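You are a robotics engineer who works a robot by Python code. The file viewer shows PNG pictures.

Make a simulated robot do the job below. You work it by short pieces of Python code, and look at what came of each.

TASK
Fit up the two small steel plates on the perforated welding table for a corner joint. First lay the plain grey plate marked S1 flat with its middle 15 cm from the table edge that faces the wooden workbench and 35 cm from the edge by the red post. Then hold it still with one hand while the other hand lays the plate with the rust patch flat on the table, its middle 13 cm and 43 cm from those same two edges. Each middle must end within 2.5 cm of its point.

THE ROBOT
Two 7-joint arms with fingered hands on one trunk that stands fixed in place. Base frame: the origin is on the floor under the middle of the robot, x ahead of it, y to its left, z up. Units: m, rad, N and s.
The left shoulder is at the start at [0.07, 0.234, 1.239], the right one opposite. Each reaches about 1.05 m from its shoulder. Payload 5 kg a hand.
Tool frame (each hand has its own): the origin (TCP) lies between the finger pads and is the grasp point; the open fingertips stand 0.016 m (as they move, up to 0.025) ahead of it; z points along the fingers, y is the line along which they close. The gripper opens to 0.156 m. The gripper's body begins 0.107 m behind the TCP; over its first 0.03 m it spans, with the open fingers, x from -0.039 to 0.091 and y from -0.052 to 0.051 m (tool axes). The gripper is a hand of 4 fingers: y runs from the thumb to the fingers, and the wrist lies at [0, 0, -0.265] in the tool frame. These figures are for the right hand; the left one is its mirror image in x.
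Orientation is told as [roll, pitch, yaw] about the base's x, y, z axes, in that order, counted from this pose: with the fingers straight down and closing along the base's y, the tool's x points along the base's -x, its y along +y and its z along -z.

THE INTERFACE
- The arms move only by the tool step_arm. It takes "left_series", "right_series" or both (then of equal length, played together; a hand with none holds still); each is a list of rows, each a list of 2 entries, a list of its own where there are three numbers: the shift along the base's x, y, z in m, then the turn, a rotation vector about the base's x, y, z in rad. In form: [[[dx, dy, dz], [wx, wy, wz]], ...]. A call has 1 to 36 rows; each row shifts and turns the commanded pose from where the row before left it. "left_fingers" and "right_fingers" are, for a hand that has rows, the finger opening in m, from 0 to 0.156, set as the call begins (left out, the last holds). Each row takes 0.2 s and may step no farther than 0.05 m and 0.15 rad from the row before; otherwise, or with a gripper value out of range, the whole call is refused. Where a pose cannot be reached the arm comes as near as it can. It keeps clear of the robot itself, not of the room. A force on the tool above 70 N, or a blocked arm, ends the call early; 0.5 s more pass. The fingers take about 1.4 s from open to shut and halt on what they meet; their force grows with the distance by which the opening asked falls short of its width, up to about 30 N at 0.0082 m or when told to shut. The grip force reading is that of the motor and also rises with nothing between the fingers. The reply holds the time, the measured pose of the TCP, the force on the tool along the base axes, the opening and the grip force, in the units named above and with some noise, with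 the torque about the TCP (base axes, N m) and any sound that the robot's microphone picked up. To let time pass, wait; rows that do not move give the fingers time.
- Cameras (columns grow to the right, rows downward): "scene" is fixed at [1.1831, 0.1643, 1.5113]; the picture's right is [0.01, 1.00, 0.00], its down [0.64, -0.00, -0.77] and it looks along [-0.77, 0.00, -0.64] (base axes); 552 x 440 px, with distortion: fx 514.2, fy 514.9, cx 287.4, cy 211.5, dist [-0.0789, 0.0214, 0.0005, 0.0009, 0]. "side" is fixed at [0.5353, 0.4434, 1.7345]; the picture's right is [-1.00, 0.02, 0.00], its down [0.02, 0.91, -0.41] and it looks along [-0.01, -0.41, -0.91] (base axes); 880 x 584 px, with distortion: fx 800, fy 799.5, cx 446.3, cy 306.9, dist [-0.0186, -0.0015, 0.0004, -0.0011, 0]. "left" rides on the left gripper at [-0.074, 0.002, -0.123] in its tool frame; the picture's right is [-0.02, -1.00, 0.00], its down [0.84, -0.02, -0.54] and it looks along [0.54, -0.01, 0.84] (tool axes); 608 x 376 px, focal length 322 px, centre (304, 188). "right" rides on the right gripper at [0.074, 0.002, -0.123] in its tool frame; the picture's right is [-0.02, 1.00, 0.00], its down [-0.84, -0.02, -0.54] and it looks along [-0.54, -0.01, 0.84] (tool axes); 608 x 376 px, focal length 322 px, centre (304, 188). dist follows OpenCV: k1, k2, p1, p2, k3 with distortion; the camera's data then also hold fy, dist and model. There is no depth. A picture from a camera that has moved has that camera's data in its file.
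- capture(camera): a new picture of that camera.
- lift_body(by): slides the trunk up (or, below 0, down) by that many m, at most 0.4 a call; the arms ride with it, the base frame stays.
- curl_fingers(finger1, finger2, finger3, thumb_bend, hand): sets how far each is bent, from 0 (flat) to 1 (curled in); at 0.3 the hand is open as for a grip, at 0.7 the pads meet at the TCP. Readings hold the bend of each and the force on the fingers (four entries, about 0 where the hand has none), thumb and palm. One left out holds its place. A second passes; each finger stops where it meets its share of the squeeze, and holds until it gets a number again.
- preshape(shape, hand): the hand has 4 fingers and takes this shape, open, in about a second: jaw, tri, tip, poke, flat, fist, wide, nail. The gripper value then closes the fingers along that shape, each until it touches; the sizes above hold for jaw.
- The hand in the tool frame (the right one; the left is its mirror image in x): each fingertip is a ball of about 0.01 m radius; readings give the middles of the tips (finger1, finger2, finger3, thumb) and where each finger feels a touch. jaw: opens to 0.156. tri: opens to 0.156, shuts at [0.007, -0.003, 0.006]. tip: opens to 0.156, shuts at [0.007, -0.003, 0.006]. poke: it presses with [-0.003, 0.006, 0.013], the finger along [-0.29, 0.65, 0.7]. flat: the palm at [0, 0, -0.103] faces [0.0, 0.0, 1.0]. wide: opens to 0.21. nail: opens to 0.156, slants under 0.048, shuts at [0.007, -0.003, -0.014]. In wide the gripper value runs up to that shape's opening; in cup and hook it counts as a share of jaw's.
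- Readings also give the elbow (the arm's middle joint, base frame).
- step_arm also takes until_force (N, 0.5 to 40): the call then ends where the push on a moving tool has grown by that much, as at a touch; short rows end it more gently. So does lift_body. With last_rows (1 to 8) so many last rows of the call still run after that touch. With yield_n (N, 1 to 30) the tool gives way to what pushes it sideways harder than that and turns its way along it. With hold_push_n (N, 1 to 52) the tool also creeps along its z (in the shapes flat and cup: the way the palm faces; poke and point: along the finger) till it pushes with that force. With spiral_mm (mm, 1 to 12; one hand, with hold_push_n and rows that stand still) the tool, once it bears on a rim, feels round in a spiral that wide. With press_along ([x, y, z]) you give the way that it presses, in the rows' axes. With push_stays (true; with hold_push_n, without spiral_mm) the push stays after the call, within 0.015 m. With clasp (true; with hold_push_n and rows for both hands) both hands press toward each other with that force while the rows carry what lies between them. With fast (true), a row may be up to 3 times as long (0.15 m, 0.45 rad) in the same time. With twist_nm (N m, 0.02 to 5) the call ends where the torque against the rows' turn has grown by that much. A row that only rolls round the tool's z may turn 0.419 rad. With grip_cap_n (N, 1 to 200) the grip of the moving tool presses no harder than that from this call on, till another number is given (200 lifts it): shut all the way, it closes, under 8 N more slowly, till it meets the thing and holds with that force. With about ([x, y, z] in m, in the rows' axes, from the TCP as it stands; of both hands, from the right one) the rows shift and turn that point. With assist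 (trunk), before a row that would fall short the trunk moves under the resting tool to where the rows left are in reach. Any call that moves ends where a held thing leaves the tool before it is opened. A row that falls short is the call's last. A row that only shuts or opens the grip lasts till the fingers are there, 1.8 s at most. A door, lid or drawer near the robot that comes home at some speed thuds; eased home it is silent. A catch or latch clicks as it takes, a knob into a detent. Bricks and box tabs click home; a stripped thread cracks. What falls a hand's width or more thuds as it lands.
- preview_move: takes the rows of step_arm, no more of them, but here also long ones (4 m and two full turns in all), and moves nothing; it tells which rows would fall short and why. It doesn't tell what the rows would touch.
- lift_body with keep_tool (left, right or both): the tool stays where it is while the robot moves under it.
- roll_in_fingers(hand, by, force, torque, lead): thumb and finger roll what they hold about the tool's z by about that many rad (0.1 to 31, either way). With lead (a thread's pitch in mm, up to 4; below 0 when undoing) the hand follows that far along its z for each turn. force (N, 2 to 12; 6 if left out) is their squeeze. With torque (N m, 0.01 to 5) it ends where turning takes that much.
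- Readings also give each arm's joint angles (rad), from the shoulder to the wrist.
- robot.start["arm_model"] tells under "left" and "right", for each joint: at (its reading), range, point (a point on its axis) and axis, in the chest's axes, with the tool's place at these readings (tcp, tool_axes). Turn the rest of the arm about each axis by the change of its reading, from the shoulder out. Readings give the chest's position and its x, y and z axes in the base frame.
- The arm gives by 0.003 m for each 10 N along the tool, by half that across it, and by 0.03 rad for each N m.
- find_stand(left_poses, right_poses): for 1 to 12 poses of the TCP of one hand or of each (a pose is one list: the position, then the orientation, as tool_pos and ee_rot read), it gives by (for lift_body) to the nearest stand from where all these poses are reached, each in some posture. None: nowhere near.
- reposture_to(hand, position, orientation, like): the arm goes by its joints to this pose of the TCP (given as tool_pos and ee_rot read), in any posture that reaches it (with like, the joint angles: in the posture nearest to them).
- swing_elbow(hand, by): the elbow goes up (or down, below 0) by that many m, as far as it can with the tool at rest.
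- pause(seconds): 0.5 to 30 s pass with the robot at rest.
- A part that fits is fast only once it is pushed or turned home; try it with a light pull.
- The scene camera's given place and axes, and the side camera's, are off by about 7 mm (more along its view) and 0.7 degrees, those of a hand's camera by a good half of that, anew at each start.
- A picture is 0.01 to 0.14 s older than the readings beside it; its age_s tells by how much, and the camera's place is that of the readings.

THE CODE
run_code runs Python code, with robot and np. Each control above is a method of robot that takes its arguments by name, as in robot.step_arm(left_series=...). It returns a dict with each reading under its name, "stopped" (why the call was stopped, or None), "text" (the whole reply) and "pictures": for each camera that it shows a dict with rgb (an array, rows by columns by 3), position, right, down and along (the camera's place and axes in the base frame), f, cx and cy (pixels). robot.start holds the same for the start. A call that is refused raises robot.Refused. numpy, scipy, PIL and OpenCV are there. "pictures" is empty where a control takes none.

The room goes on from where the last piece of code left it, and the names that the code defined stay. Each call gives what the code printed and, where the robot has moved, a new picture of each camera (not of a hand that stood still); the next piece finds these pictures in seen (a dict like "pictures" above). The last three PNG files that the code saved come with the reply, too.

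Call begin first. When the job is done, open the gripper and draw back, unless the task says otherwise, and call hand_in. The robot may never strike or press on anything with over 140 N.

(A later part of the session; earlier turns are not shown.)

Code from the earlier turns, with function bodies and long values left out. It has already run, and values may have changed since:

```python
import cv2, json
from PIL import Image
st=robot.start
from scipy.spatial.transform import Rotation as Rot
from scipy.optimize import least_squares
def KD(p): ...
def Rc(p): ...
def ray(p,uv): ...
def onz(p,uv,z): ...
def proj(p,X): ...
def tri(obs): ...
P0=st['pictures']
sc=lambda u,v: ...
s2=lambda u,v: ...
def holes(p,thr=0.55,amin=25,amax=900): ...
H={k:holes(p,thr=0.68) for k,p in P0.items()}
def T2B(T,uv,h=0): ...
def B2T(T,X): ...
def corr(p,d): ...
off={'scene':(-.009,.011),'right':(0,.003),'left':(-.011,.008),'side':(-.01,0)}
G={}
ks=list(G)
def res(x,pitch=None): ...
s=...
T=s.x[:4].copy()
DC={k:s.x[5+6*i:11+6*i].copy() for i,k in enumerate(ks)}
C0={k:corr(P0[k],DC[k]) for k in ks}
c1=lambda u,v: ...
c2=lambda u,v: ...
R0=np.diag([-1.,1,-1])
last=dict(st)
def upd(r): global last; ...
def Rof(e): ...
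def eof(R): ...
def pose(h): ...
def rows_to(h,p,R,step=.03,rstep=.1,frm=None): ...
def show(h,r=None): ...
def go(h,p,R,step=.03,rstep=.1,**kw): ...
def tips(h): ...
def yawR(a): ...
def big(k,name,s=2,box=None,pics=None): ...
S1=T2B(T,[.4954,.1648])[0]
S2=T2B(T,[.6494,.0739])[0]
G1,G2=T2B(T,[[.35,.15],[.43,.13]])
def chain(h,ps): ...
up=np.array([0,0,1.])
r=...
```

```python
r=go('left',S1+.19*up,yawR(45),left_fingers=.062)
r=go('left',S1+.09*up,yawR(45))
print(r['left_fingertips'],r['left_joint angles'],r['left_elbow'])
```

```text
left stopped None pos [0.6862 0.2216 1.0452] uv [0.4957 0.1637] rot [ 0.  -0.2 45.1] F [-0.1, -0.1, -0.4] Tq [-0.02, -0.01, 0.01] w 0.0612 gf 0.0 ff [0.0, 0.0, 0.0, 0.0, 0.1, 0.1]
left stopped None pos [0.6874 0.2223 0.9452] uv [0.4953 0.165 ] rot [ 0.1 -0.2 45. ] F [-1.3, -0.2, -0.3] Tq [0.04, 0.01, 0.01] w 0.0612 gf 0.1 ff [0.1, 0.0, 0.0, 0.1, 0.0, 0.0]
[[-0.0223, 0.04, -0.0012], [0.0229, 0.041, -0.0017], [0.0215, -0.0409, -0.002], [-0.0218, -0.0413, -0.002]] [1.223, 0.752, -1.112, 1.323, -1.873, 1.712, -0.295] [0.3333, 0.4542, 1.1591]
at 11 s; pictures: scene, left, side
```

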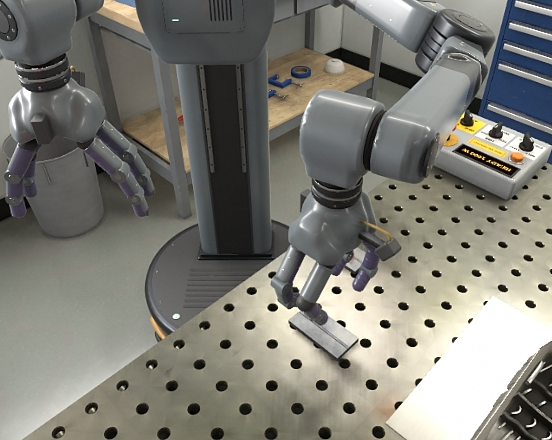

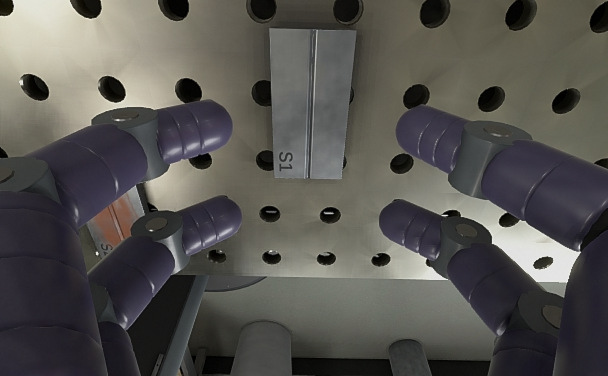

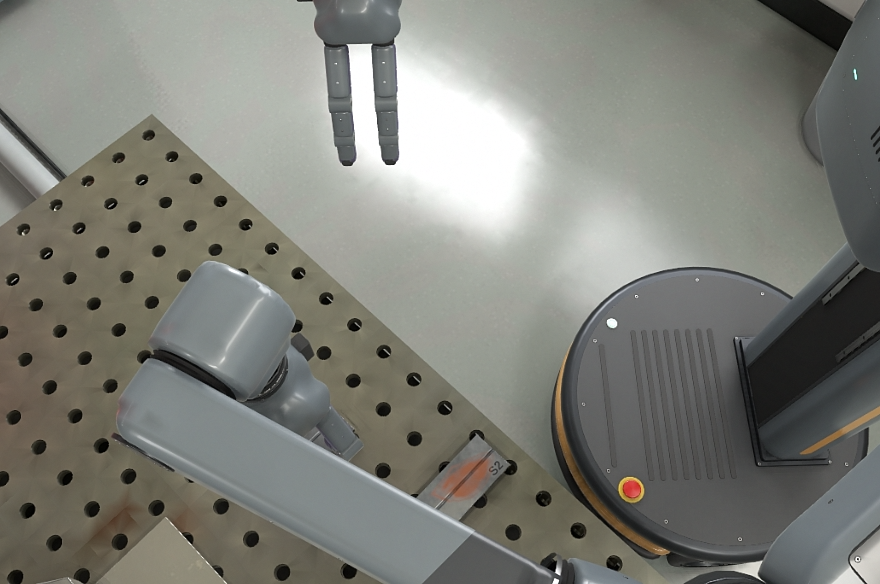

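```python
VIEWS=[('scene',P0['scene'],None,G['scene']),('side',P0['side'],None,G['side']),
       ('right',P0['right'],Rof(st['right_ee_rot']),G['right']),('left',P0['left'],Rof(st['left_ee_rot']),G['left'])]
DT={k:DC[k].copy() for k in ks}
for k in('left','right'):
    Rt=Rof(st[k+'_ee_rot']); DT[k]=np.r_[Rt.T@DC[k][:3],Rt.T@DC[k][3:]]
def cc(k,p,Rt=None,d=None):
    d=DT[k] if d is None else d
    if k in('left','right'):
        Rt=pose(k)[1] if Rt is None else Rt
        d=np.r_[Rt@d[:3],Rt@d[3:]]
    return corr(p,d)
def addview(k,p):
    Rt=pose(k)[1]; h=holes(p,thr=.68,amax=2500)
    q=B2T(T,onz(cc(k,p,Rt),h,T[2])); ij=np.round((q-.025)/.05); e=np.linalg.norm(q-(ij*.05+.025),axis=1)
    ok=(e<.009)&(ij.min(1)>=0); print('holes',ok.sum(),len(ok),'mean off',(q-(ij*.05+.025))[ok].mean(0))
    VIEWS.append((k,p,Rt,(ij[ok],h[ok])))
def refit():
    global T,DT
    def res(x):
        r=[];T_=x[:4]
        for j,(k,p,Rt,g) in enumerate(VIEWS):
            i=ks.index(k); c=cc(k,p,Rt,x[4+6*i:10+6*i]); e=x[28+6*j:34+6*j]; c=corr(c,e)
            r.append((proj(c,T2B(T_,g[0]*.05+.025))-g[1]).ravel()/0.5); r.append(e[:3]/.0005); r.append(e[3:]/.002)
        for i,k in enumerate(ks):
            d=x[4+6*i:10+6*i]; s=1 if k in('scene','side') else .55
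            r.append(d[:3]/(.005*s)); r.append(d[3:]/(.008*s))
        return np.concatenate(r)
    s=least_squares(res,np.r_[T,np.concatenate([DT[k] for k in ks]),np.zeros(6*len(VIEWS))],loss='soft_l1',x_scale=.01)
    T=s.x[:4].copy(); DT={k:s.x[4+6*i:10+6*i].copy() for i,k in enumerate(ks)}
    print('T',T,np.degrees(T[3]),'rms',np.sqrt(np.mean(s.fun**2)),'left',DT['left'])
addview('left',seen['left']); refit()
c=cc('left',seen['left'])
print('tips proj',proj(c,tips('left')),proj(seen['left'],tips('left')))
X=onz(c,[(269.5,28.5),(356.5,30),(341.5,179.5),(274.5,178)],T[2]+.006); print(X,X.mean(0),B2T(T,X))
big('left','l.png',2.5)
```

```text
holes 14 15 mean off [0.0025 0.0003]
T [ 0.919  -0.2455  0.8557  0.7856] 45.01289646217254 rms 0.7982450242777095 left [ 0.0041  0.0047  0.0013 -0.0023  0.0046 -0.0008]
tips proj [[214.7731 124.238 ]
 [224.6437 215.2046]
 [398.3785 216.705 ]
 [419.4548 130.948 ]] [[204.6734 133.9748]
 [215.894  221.7535]
 [386.054  222.857 ]
 [404.1708 140.1261]]
[[0.7028 0.2735 0.8617]
 [0.7386 0.2384 0.8617]
 [0.6673 0.1668 0.8617]
 [0.6319 0.2022 0.8617]] [0.6851 0.2202 0.8617] [[0.5198 0.2143]
 [0.4697 0.2147]
 [0.4695 0.1137]
 [0.5195 0.1137]]
at 11 s; pictures: l.png
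```

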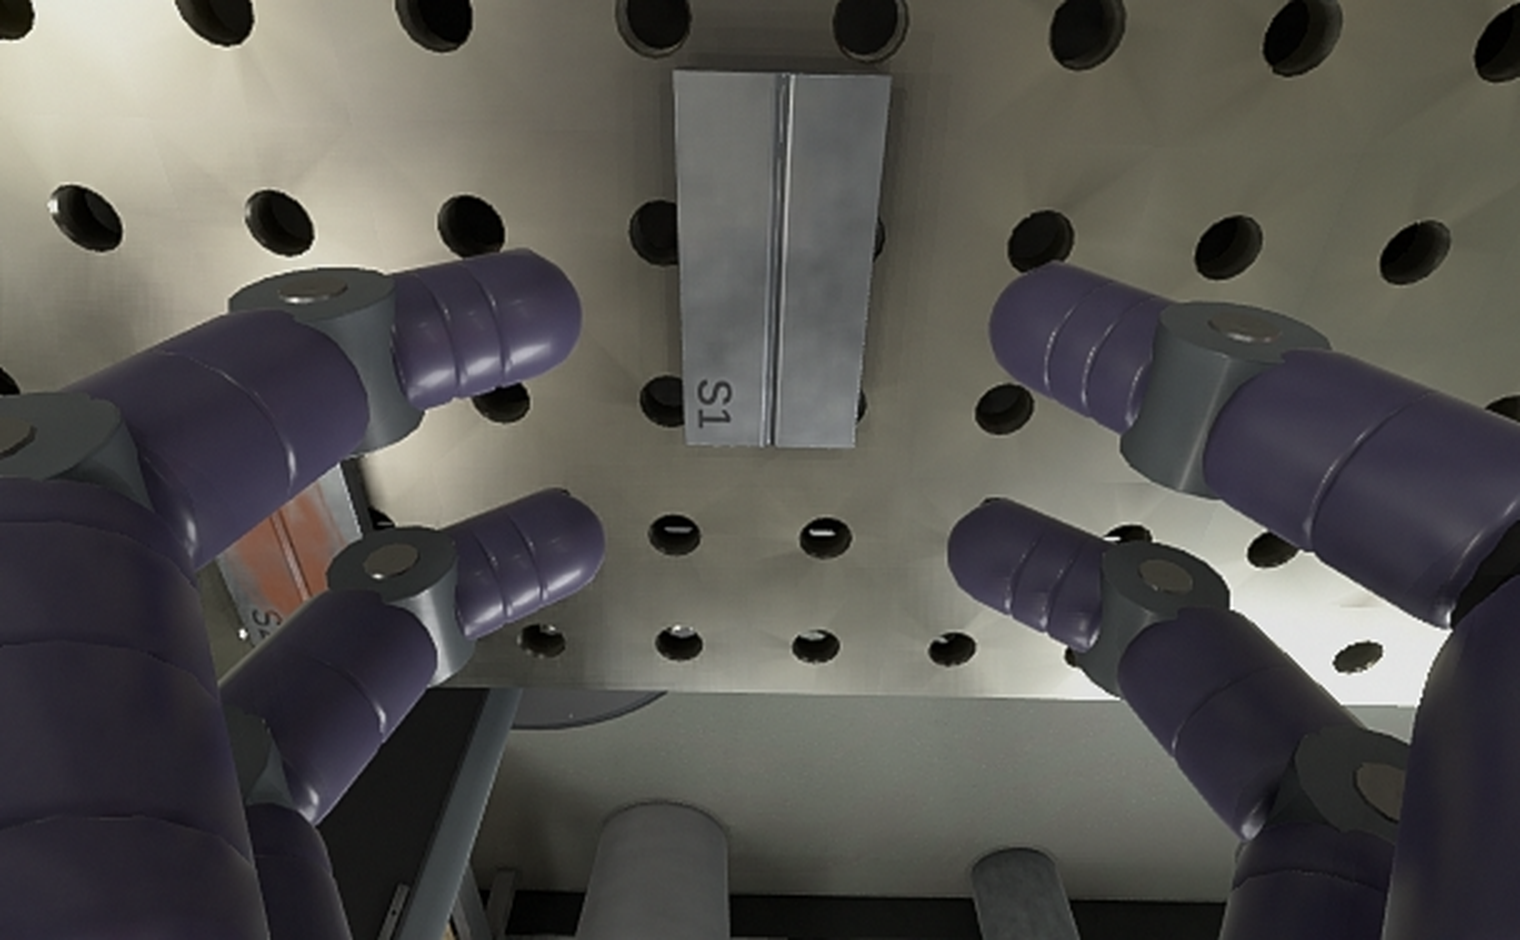

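```python
c=cc('scene',P0['scene'])
print('bench feet uv',B2T(T,onz(c,[sc(556,655),sc(1110,332)],0)))
c=cc('right',P0['right'],Rof(st['right_ee_rot']))
for z in(0,.3,.5,.7): print('post ray at z',z,B2T(T,onz(c,[(297,330)],z)))
S1=T2B(T,[.4946,.1642])[0]; G1,G2=T2B(T,[[.35,.15],[.43,.13]])
r=go('left',S1+.03*up,yawR(45),step=.015)
addview('left',seen['left']) if False else None
print(tips('left'),B2T(T,tips('left')))
```

```text
bench feet uv [[ 1.038  -1.0837]
 [ 2.4121 -1.0931]]
post ray at z 0 [[-0.9792  1.0349]]
post ray at z 0.3 [[-0.6386  0.7237]]
post ray at z 0.5 [[-0.4115  0.5162]]
post ray at z 0.7 [[-0.1844  0.3087]]
left stopped None pos [0.6863 0.2198 0.8859] uv [0.4935 0.1646] rot [ 0.1  0.5 44.5] F [-0.2, 0.2, 0.3] Tq [0.02, 0.03, 0.01] w 0.0612 gf 0.1 ff [0.0, 0.0, 0.0, 0.0, 0.0, 0.1]
[[0.6742 0.264  0.8869]
 [0.6413 0.233  0.8878]
 [0.6996 0.1756 0.8881]
 [0.7308 0.2056 0.8877]] [[0.5333 0.1873]
 [0.5347 0.1421]
 [0.4528 0.1428]
 [0.452  0.186 ]]
at 12 s; pictures: scene, left, side
```

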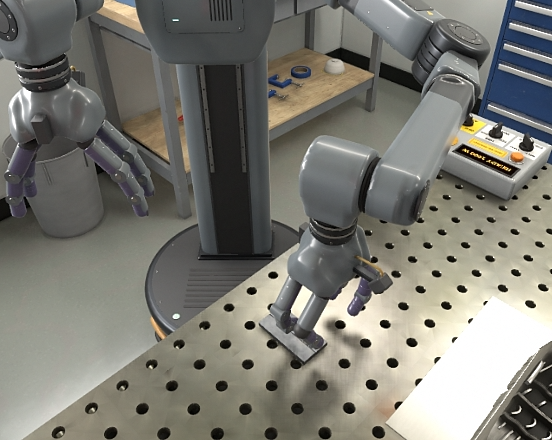

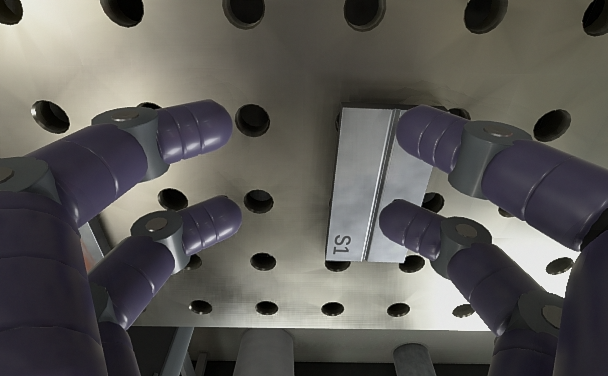

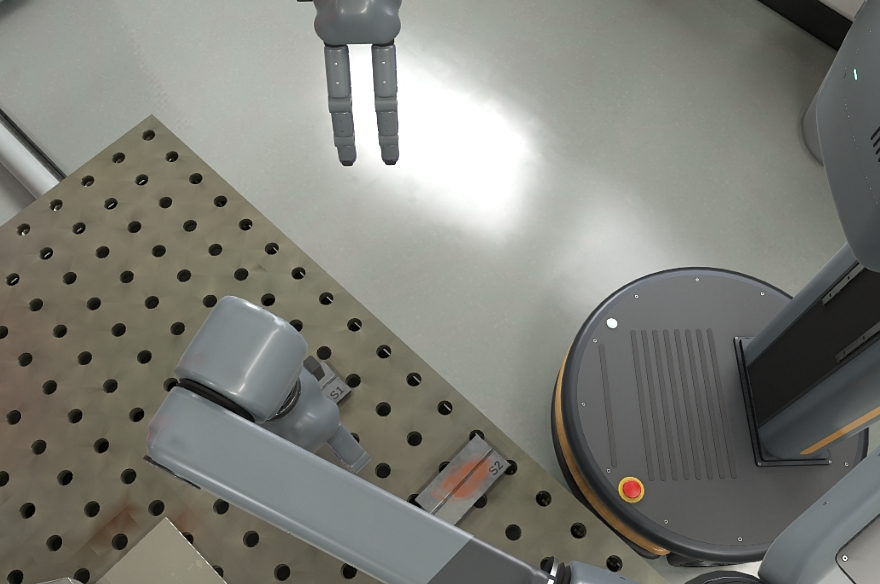

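```python
print(r['text'])
big('scene','s.png',6,(230,260,410,410)); big('left','l.png',2.5); big('side','d.png',4,(240,310,540,550))
c=cc('left',seen['left'])
X=onz(c,[(342,107),(436,112),(420,265),(325,260)],T[2]+.006); print(X,X.mean(0),B2T(T,X))
```

```text
t: 12.4
left_tool_pos: [0.6863, 0.2198, 0.8859]
left_ee_rot: [0.001, 0.009, 0.776]
left_wrist_force: [-0.2, 0.2, 0.3]
left_wrist_torque: [0.02, 0.03, 0.01]
left_gripper_width: 0.0612
left_grip_force: 0.1
left_shape: nail
left_bend: [0.55, 0.55, 0.55, 0.41]
left_finger forces: [0.0, 0.0, 0.0, 0.0, 0.0, 0.1]
left_fingertips: [[-0.0223, 0.04, -0.0012], [0.0229, 0.041, -0.0017], [0.0215, -0.0409, -0.002], [-0.0218, -0.0413, -0.002]]
left_joint angles: [1.154, 0.744, -1.138, 1.3, -1.89, 1.627, -0.312]
left_elbow: [0.3283, 0.451, 1.1402]
right_tool_pos: [0.6037, -0.1249, 1.0542]
right_ee_rot: [-0.001, 0.0, 0.0]
right_wrist_force: [0.2, 0.2, -0.1]
right_wrist_torque: [-0.01, 0.01, 0.01]
right_gripper_width: 0.1558
right_grip_force: 0.0
right_shape: jaw
right_bend: [0.3, 0.3, 0.3, 0.3]
right_finger forces: [0.0, 0.0, 0.1, 0.0, 0.1, 0.0]
right_fingertips: [[0.0218, 0.0865, 0.0057], [-0.022, 0.0874, 0.0059], [-0.0215, -0.0865, 0.0059], [0.0218, -0.0871, 0.0061]]
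right_joint angles: [1.175, 0.665, -0.955, 1.929, 1.388, -2.009, -0.445]
right_elbow: [0.3465, -0.4291, 1.145]
left joints allow a turn about the tool's z of: [2.618, -3.316]
trunk travel left (down, up): [-0.625, 0.315]
chest position: [-0.001, 0.0003, 1.2393]
chest axes: [[1.0, 0.0, -0.0003], [0.0, 1.0, -0.0002], [0.0003, 0.0002, 1.0]]
[[0.7097 0.2256 0.8617]
 [0.7399 0.1931 0.8617]
 [0.6777 0.1098 0.8617]
 [0.6363 0.1559 0.8617]] [0.6909 0.1711 0.8617] [[0.481  0.1853]
 [0.4367 0.1836]
 [0.4219 0.0807]
 [0.4837 0.0841]]
at 12 s; pictures: s.png, l.png, d.png
```

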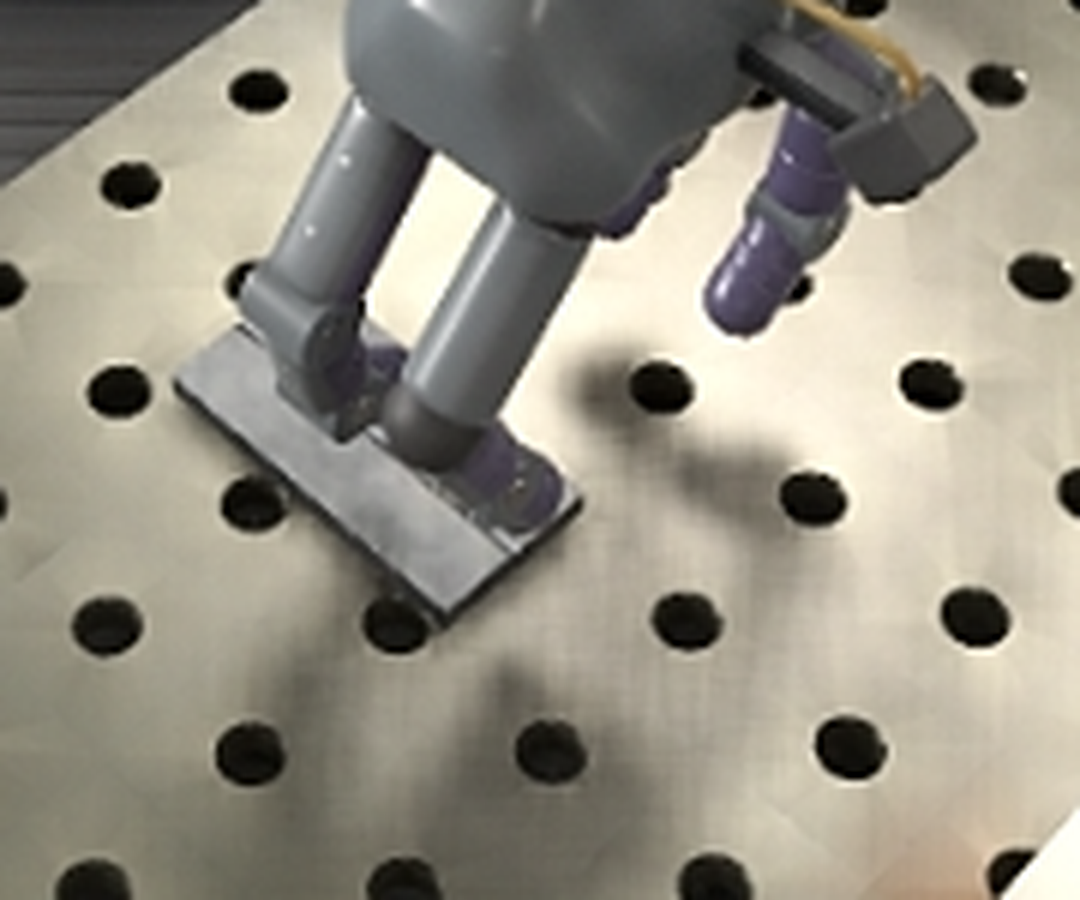

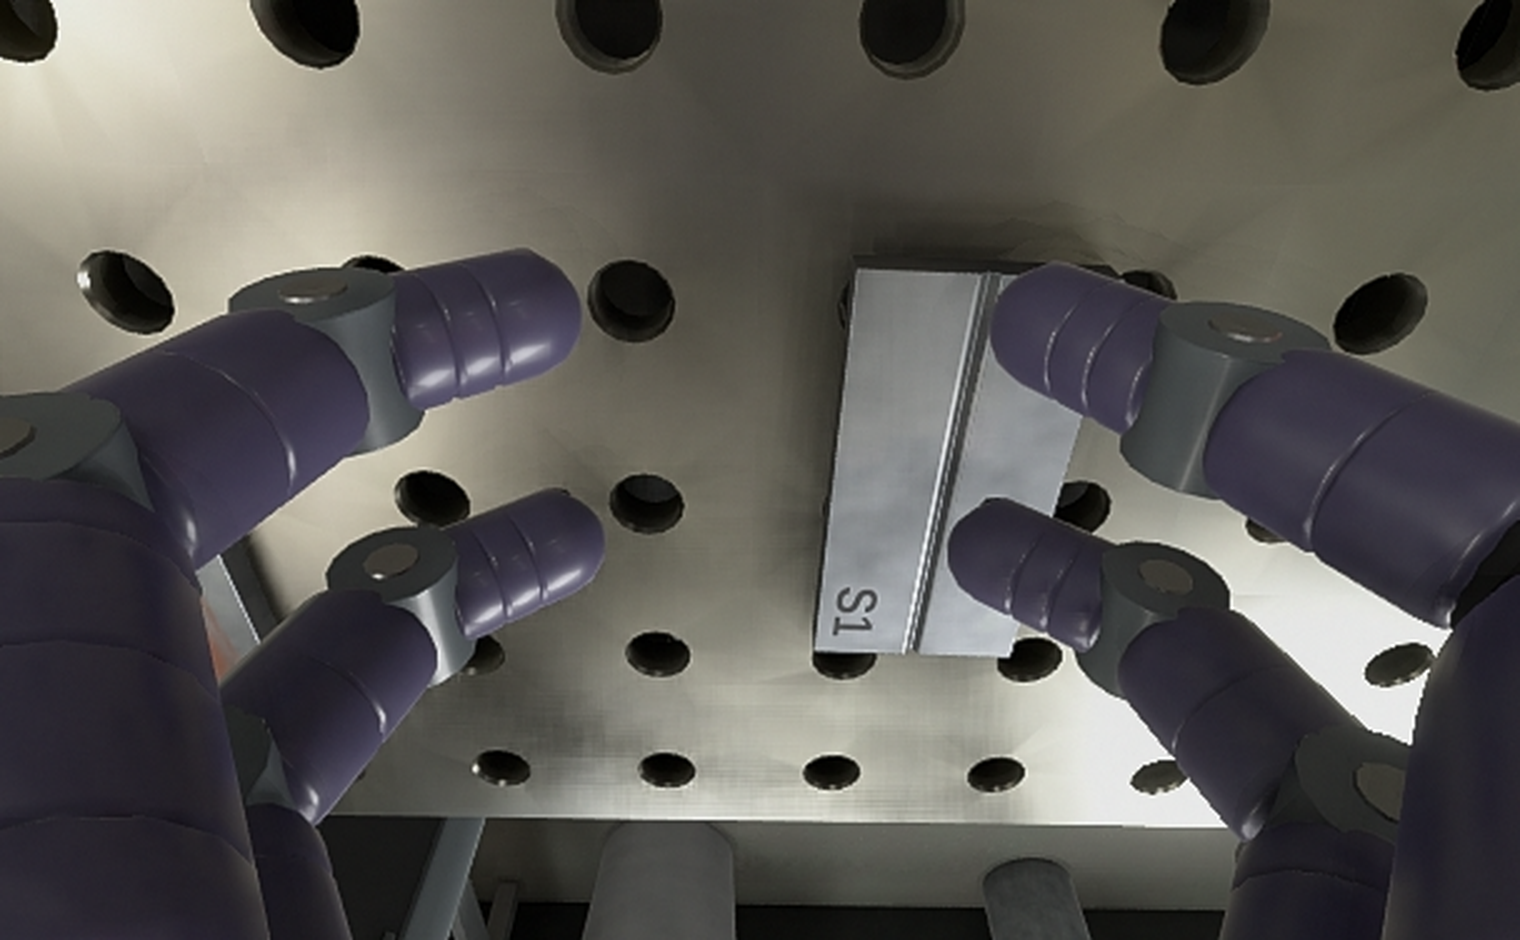

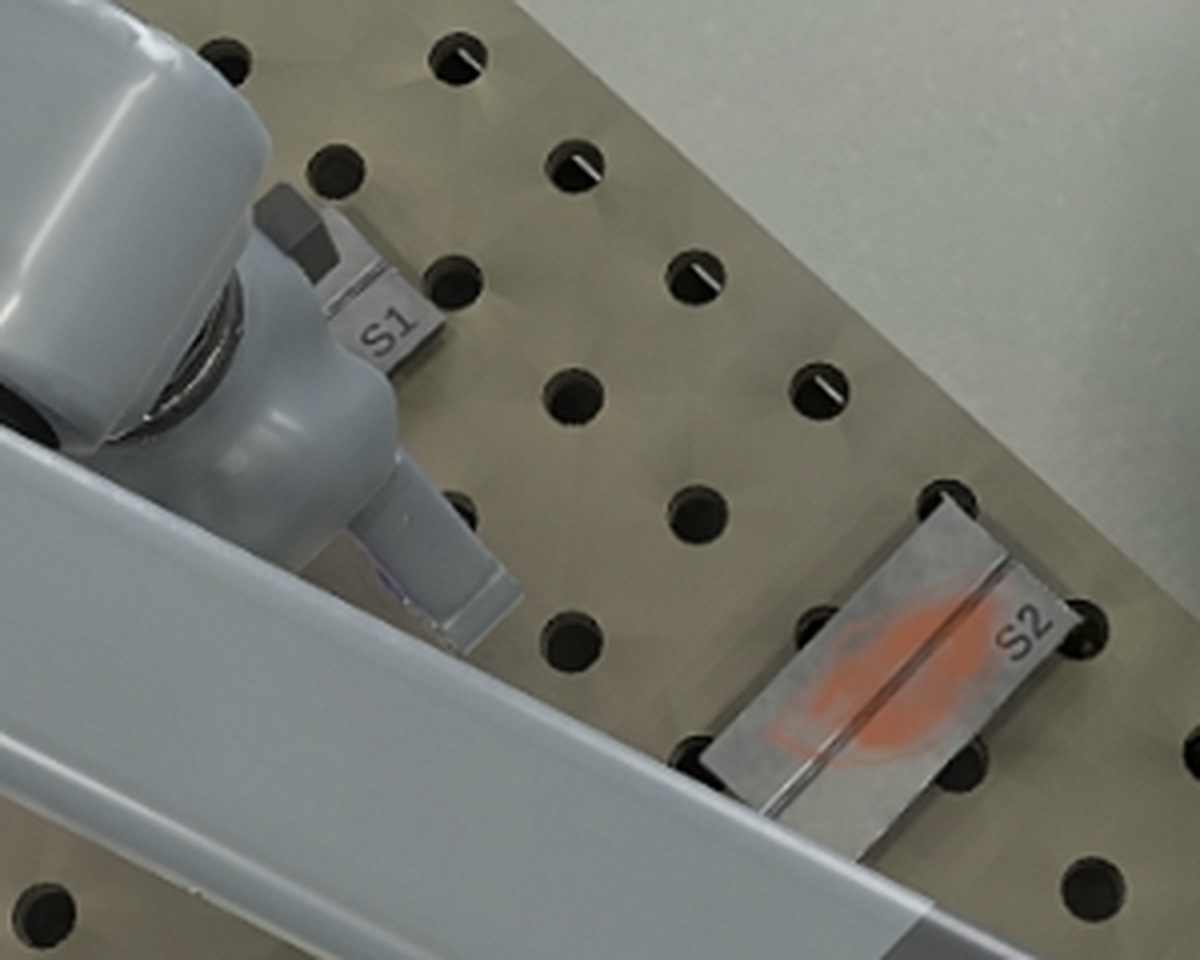

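```python
p,R=pose('left')
r=go('left',p+.04*up,yawR(45),step=.015)
r=go('left',T2B(T,[.458,.134],.075)[0],yawR(45),step=.015)
a=robot.capture(camera='left')['pictures']['left']
r=upd(robot.pause(seconds=2))
b=robot.capture(camera='left')['pictures']['left']
print('diff',np.abs(cv2.GaussianBlur(a['rgb'],(7,7),2).astype(int)-cv2.GaussianBlur(b['rgb'],(7,7),2)).max())
big('left','l.png',2.5,pics={'left':b})
```

```text
left stopped None pos [0.6865 0.2218 0.9255] uv [0.4948 0.1662] rot [-0.1 -0.2 45.1] F [-0.4, -1.1, 0.2] Tq [0.0, 0.02, -0.02] w 0.0612 gf 0.1 ff [0.0, 0.1, 0.1, 0.0, 0.0, 0.0]
left stopped None pos [0.6892 0.1723 0.93  ] uv [0.4579 0.1331] rot [ 0.1 -0.2 45.1] F [-0.3, 0.2, -0.8] Tq [-0.01, 0.01, 0.01] w 0.0612 gf 0.0 ff [0.0, 0.0, 0.0, 0.0, 0.0, 0.0]
diff 63
at 17 s; pictures: scene, left, side, l.png
```

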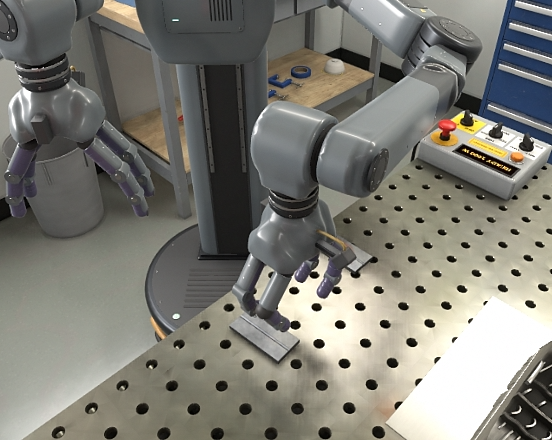

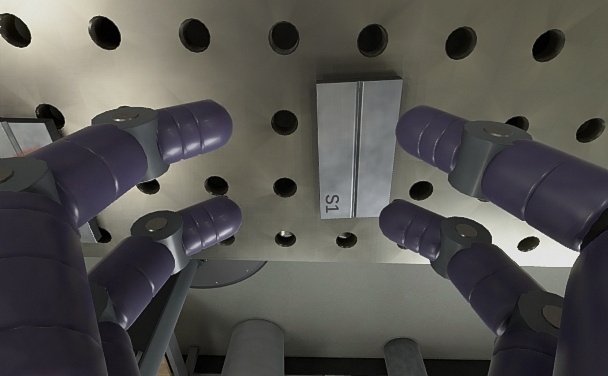

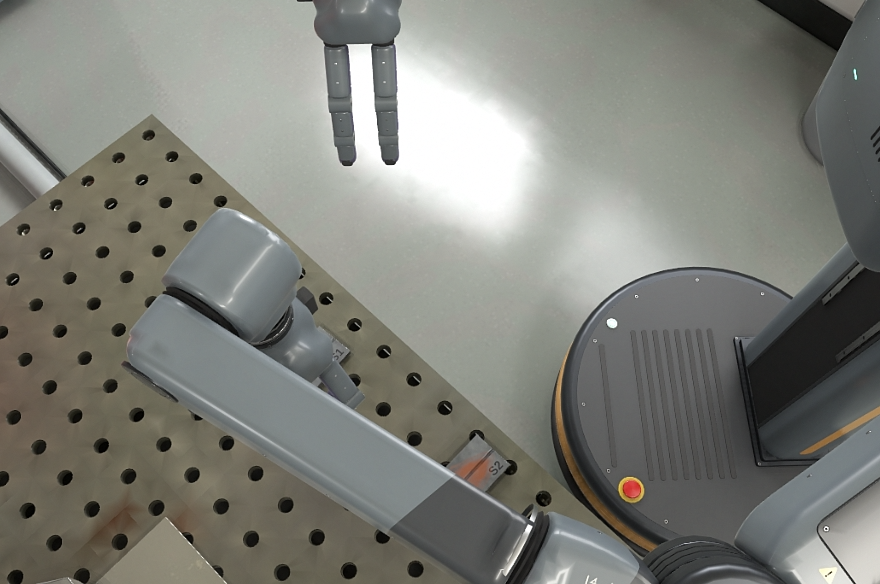

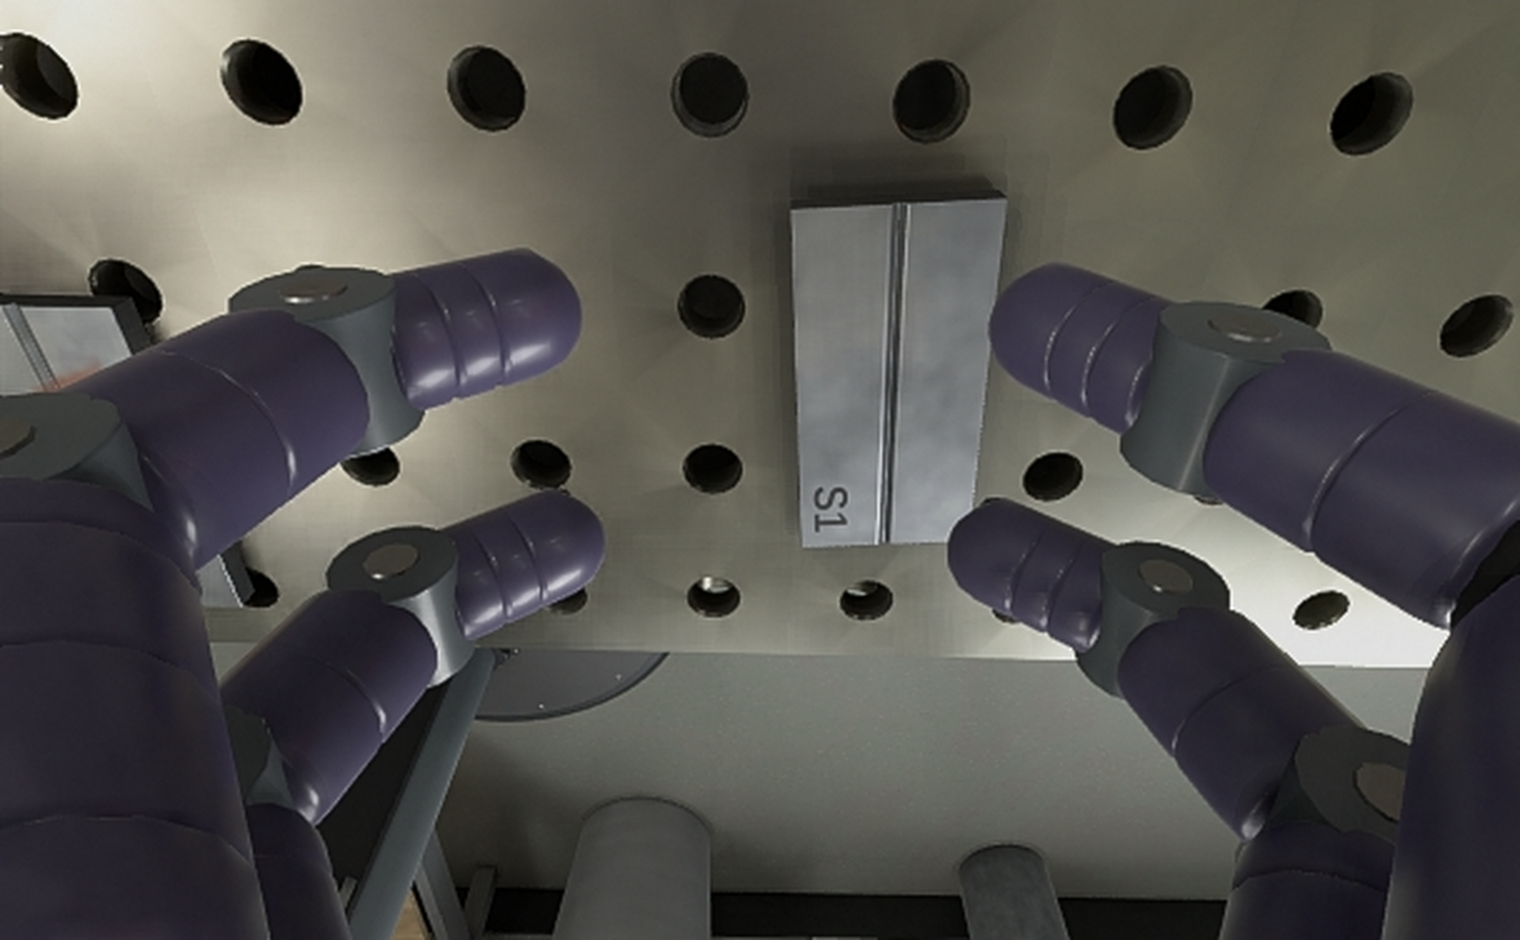

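```python
l25=lambda u,v:((u+.5)/2.5-.5,(v+.5)/2.5-.5)
c=cc('left',b)
X=onz(c,[l25(791,210),l25(1006,198),l25(802,547)],T[2]+.006); q=B2T(T,X); print(q,(q[1]+q[2])/2,np.linalg.norm(q[0]-q[1]),np.linalg.norm(q[0]-q[2]))
r=upd(robot.pause(seconds=4))
d=robot.capture(camera='left')['pictures']['left']
Image.fromarray(np.hstack([x['rgb'][40:270,250:450] for x in(a,b,seen['left'],d)])).resize((1600,460),Image.LANCZOS).save('cmp.png')
print(r['text'][:600])
```

```text
[[0.4558 0.1501]
 [0.4059 0.1541]
 [0.4478 0.0497]] [0.4269 0.1019] 0.05000816289097658 0.10067889783130447
t: 21.0
left_tool_pos: [0.6892, 0.172, 0.9297]
left_ee_rot: [-0.001, -0.003, 0.787]
left_wrist_force: [0.0, -0.4, 1.1]
left_mean force: [0.16, 0.14, -0.03]
left_wrist_torque: [0.01, -0.02, 0.04]
left_gripper_width: 0.0612
left_grip_force: 0.1
left_shape: nail
left_bend: [0.55, 0.55, 0.55, 0.41]
left_finger forces: [0.1, 0.1, 0.1, 0.0, 0.0, 0.0]
left_fingertips: [[-0.0223, 0.04, -0.0012], [0.0229, 0.041, -0.0017], [0.0215, -0.0409, -0.002], [-0.0218, -0.0413, -0.002]]
left_joint angles: [1.222, 0.661, -1.136, 1.306, -1.895, 1.698, -0.223]
left_elbow: [0.3505, 0.4287, 1.152]
right_tool_pos: [0.6
at 21 s; pictures: scene, side, cmp.png
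```

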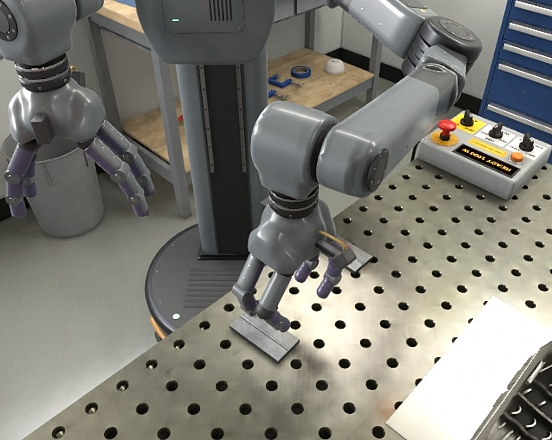

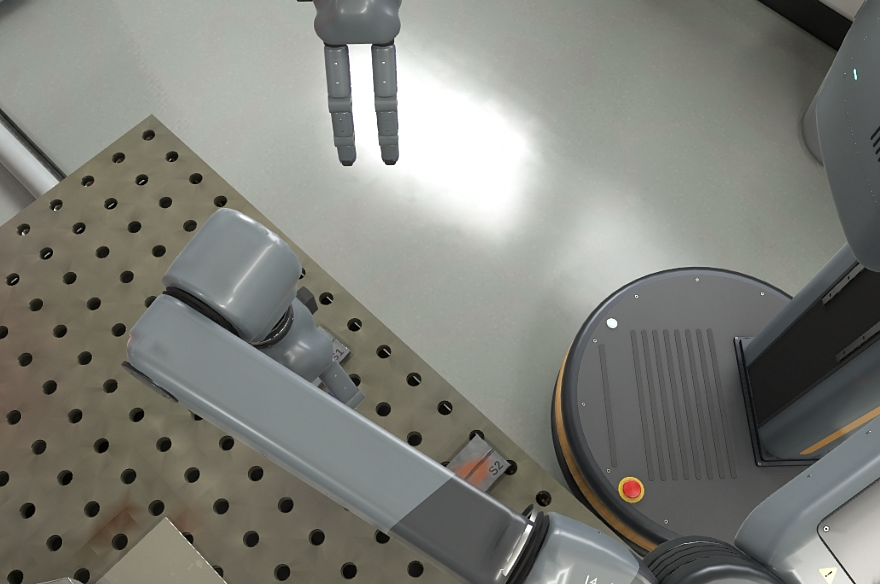

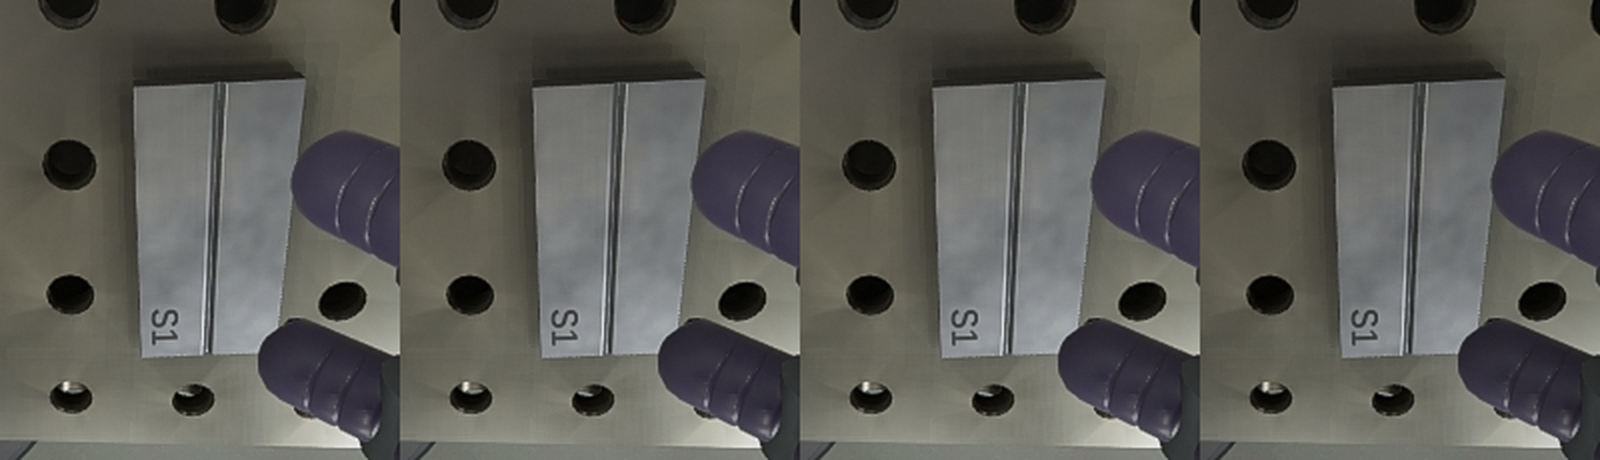

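```python
S1=T2B(T,[.4269,.1019])[0]
r=go('left',S1+.07*up,yawR(49.6),step=.015)
r=go('left',S1+.03*up,yawR(49.6),step=.01)
r=upd(robot.pause(seconds=1.5)); show('left')
big('left','l.png',2.5,pics=robot.capture(camera='left')['pictures'])
```

```text
left stopped None pos [0.6898 0.128  0.9272] uv [0.4261 0.1022] rot [ 0.1  0.1 49.7] F [-0.2, -0.6, 0.2] Tq [0.07, -0.03, -0.02] w 0.0612 gf 0.1 ff [0.1, 0.0, 0.0, 0.1, 0.0, 0.1]
left stopped None pos [0.6885 0.1284 0.8852] uv [0.4273 0.1015] rot [-0.1  0.3 49.7] F [-0.1, 0.0, -0.4] Tq [0.0, -0.01, 0.01] w 0.0612 gf 0.1 ff [0.0, 0.1, 0.0, 0.0, 0.1, 0.0]
left stopped None pos [0.6885 0.1285 0.8853] uv [0.4274 0.1016] rot [-0.1  0.3 49.7] F [-0.4, 0.0, 0.1] Tq [0.02, -0.02, 0.02] w 0.0612 gf 0.1 ff [0.0, 0.0, 0.0, 0.0, 0.0, 0.1]
at 25 s; pictures: scene, left, side, l.png
```

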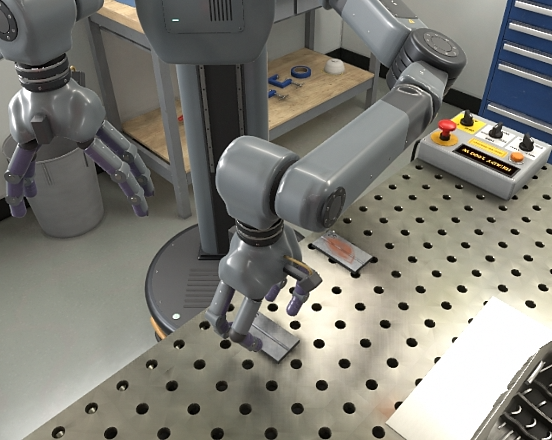

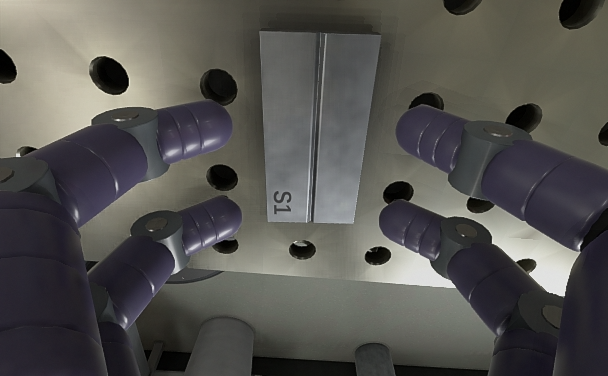

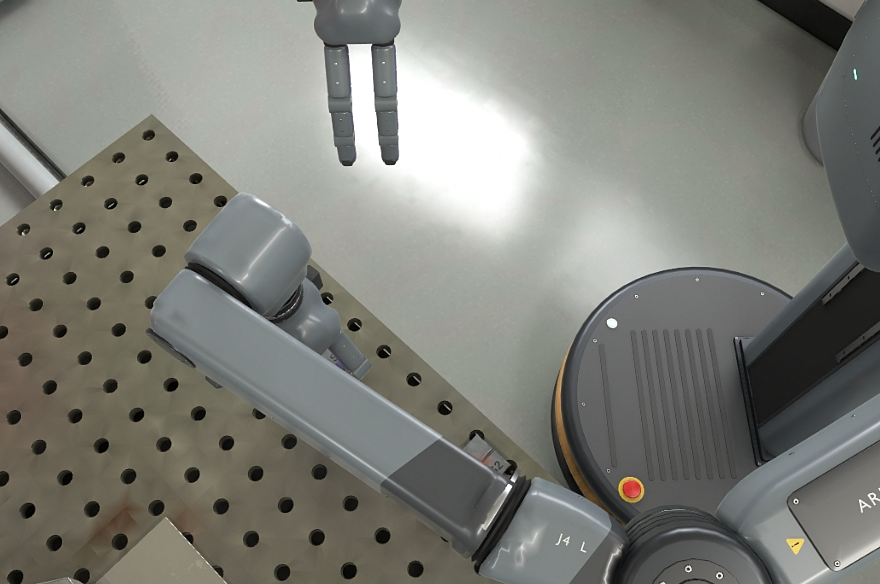

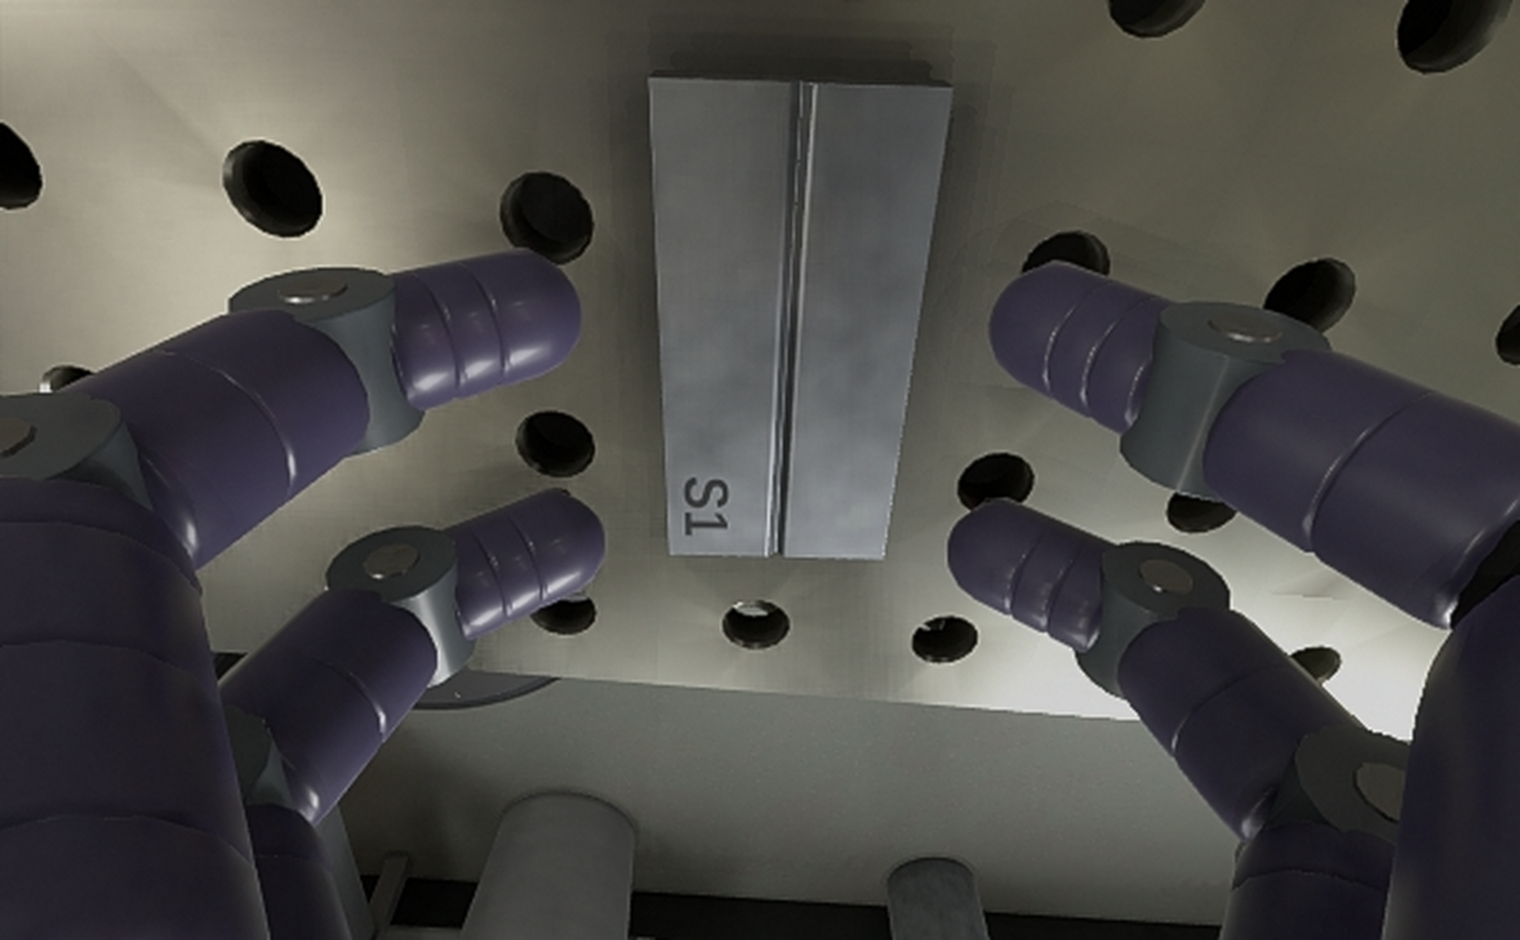

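```python
Z=[[0,0,0],[0,0,0]]
r=upd(robot.step_arm(left_series=[Z]*3,left_fingers=.055)); show('left'); print(r['left_fingertips'])
r=upd(robot.step_arm(left_series=[[[0,0,-.005],[0,0,0]]]*3)); show('left')
r=upd(robot.step_arm(left_series=[[[0,0,-.0015],[0,0,0]]]*14,until_force=3)); show('left'); print(r['left_fingertips'],tips('left')[:,2]-T[2])
print(r['text'][:900])
big('left','l.png',2.5,pics=robot.capture(camera='left')['pictures'])
```

```text
left stopped None pos [0.6885 0.1284 0.8853] uv [0.4273 0.1015] rot [-0.1  0.3 49.7] F [0.4, -0.5, 0.5] Tq [0.02, 0.02, 0.01] w 0.0532 gf 0.1 ff [0.1, 0.0, 0.0, 0.0, 0.1, 0.1]
[[-0.0219, 0.0362, -0.0082], [0.0219, 0.0361, -0.0088], [0.0225, -0.036, -0.0074], [-0.0225, -0.0368, -0.0081]]
left stopped None pos [0.6892 0.129  0.8708] uv [0.4273 0.1025] rot [ 0.1  0.3 49.7] F [0.1, 0.0, 0.7] Tq [-0.02, 0.03, 0.02] w 0.0539 gf 0.0 ff [0.0, 0.1, 0.0, 0.1, 0.0, 0.0]
left stopped stopped in row 14 (left hand): the force on the tool changed by as much as was asked; the commanded pose now lies on the row's line, as far along as the tool got pos [0.6889 0.1283 0.8525] uv [0.427  0.1017] rot [-0.1  0.2 49.7] F [0.8, 0.1, 2.5] Tq [0.01, -0.01, 0.01] w 0.0545 gf 0.0 ff [0.6, 0.0, 0.0, 0.0, 1.4, 0.1]
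[[-0.0218, 0.0375, -0.0081], [0.022, 0.0369, -0.0082], [0.0215, -0.0372, -0.008], [-0.0225, -0.0368, -0.0081]] [0.0047 0.005  0.0049 0.0048]
t: 30.6
left_tool_pos: [0.6889, 0.1283, 0.8525]
left_ee_rot: [-0.001, 0.004, 0.867]
left_wrist_force: [0.8, 0.1, 2.5]
left_wrist_torque: [0.01, -0.01, 0.01]
left_gripper_width: 0.0545
left_grip_force: 0.0
left_shape: nail
left_bend: [0.59, 0.59, 0.59, 0.4]
left_finger forces: [0.6, 0.0, 0.0, 0.0, 1.4, 0.1]
left_fingertips: [[-0.0218, 0.0375, -0.0081], [0.022, 0.0369, -0.0082], [0.0215, -0.0372, -0.008], [-0.0225, -0.0368, -0.0081]]
left_touch: [[-0.0242, 0.0326, 0.0022], -, -, [-0.0239, -0.0342, 0.0028]]
left_joint angles: [1.148, 0.567, -1.185, 1.236, -1.95, 1.585, -0.108]
left_elbow: [0.3602, 0.3979, 1.1232]
right_tool_pos: [0.6034, -0.1251, 1.0543]
right_ee_rot: [-0.001, 0.0, 0.0]
right_wrist_force: [-0.9, 0.1, 0.2]
right_wrist_torque: [-0.01, -0.01, -0.01]
right_gripper_width: 0.1558
right_grip_force: 0.1
right_shape: jaw
right_bend: [0.3, 0.3, 0.3, 0.3]
right_finger forces: [0.0, 0.
at 31 s; pictures: scene, left, side, l.png
```

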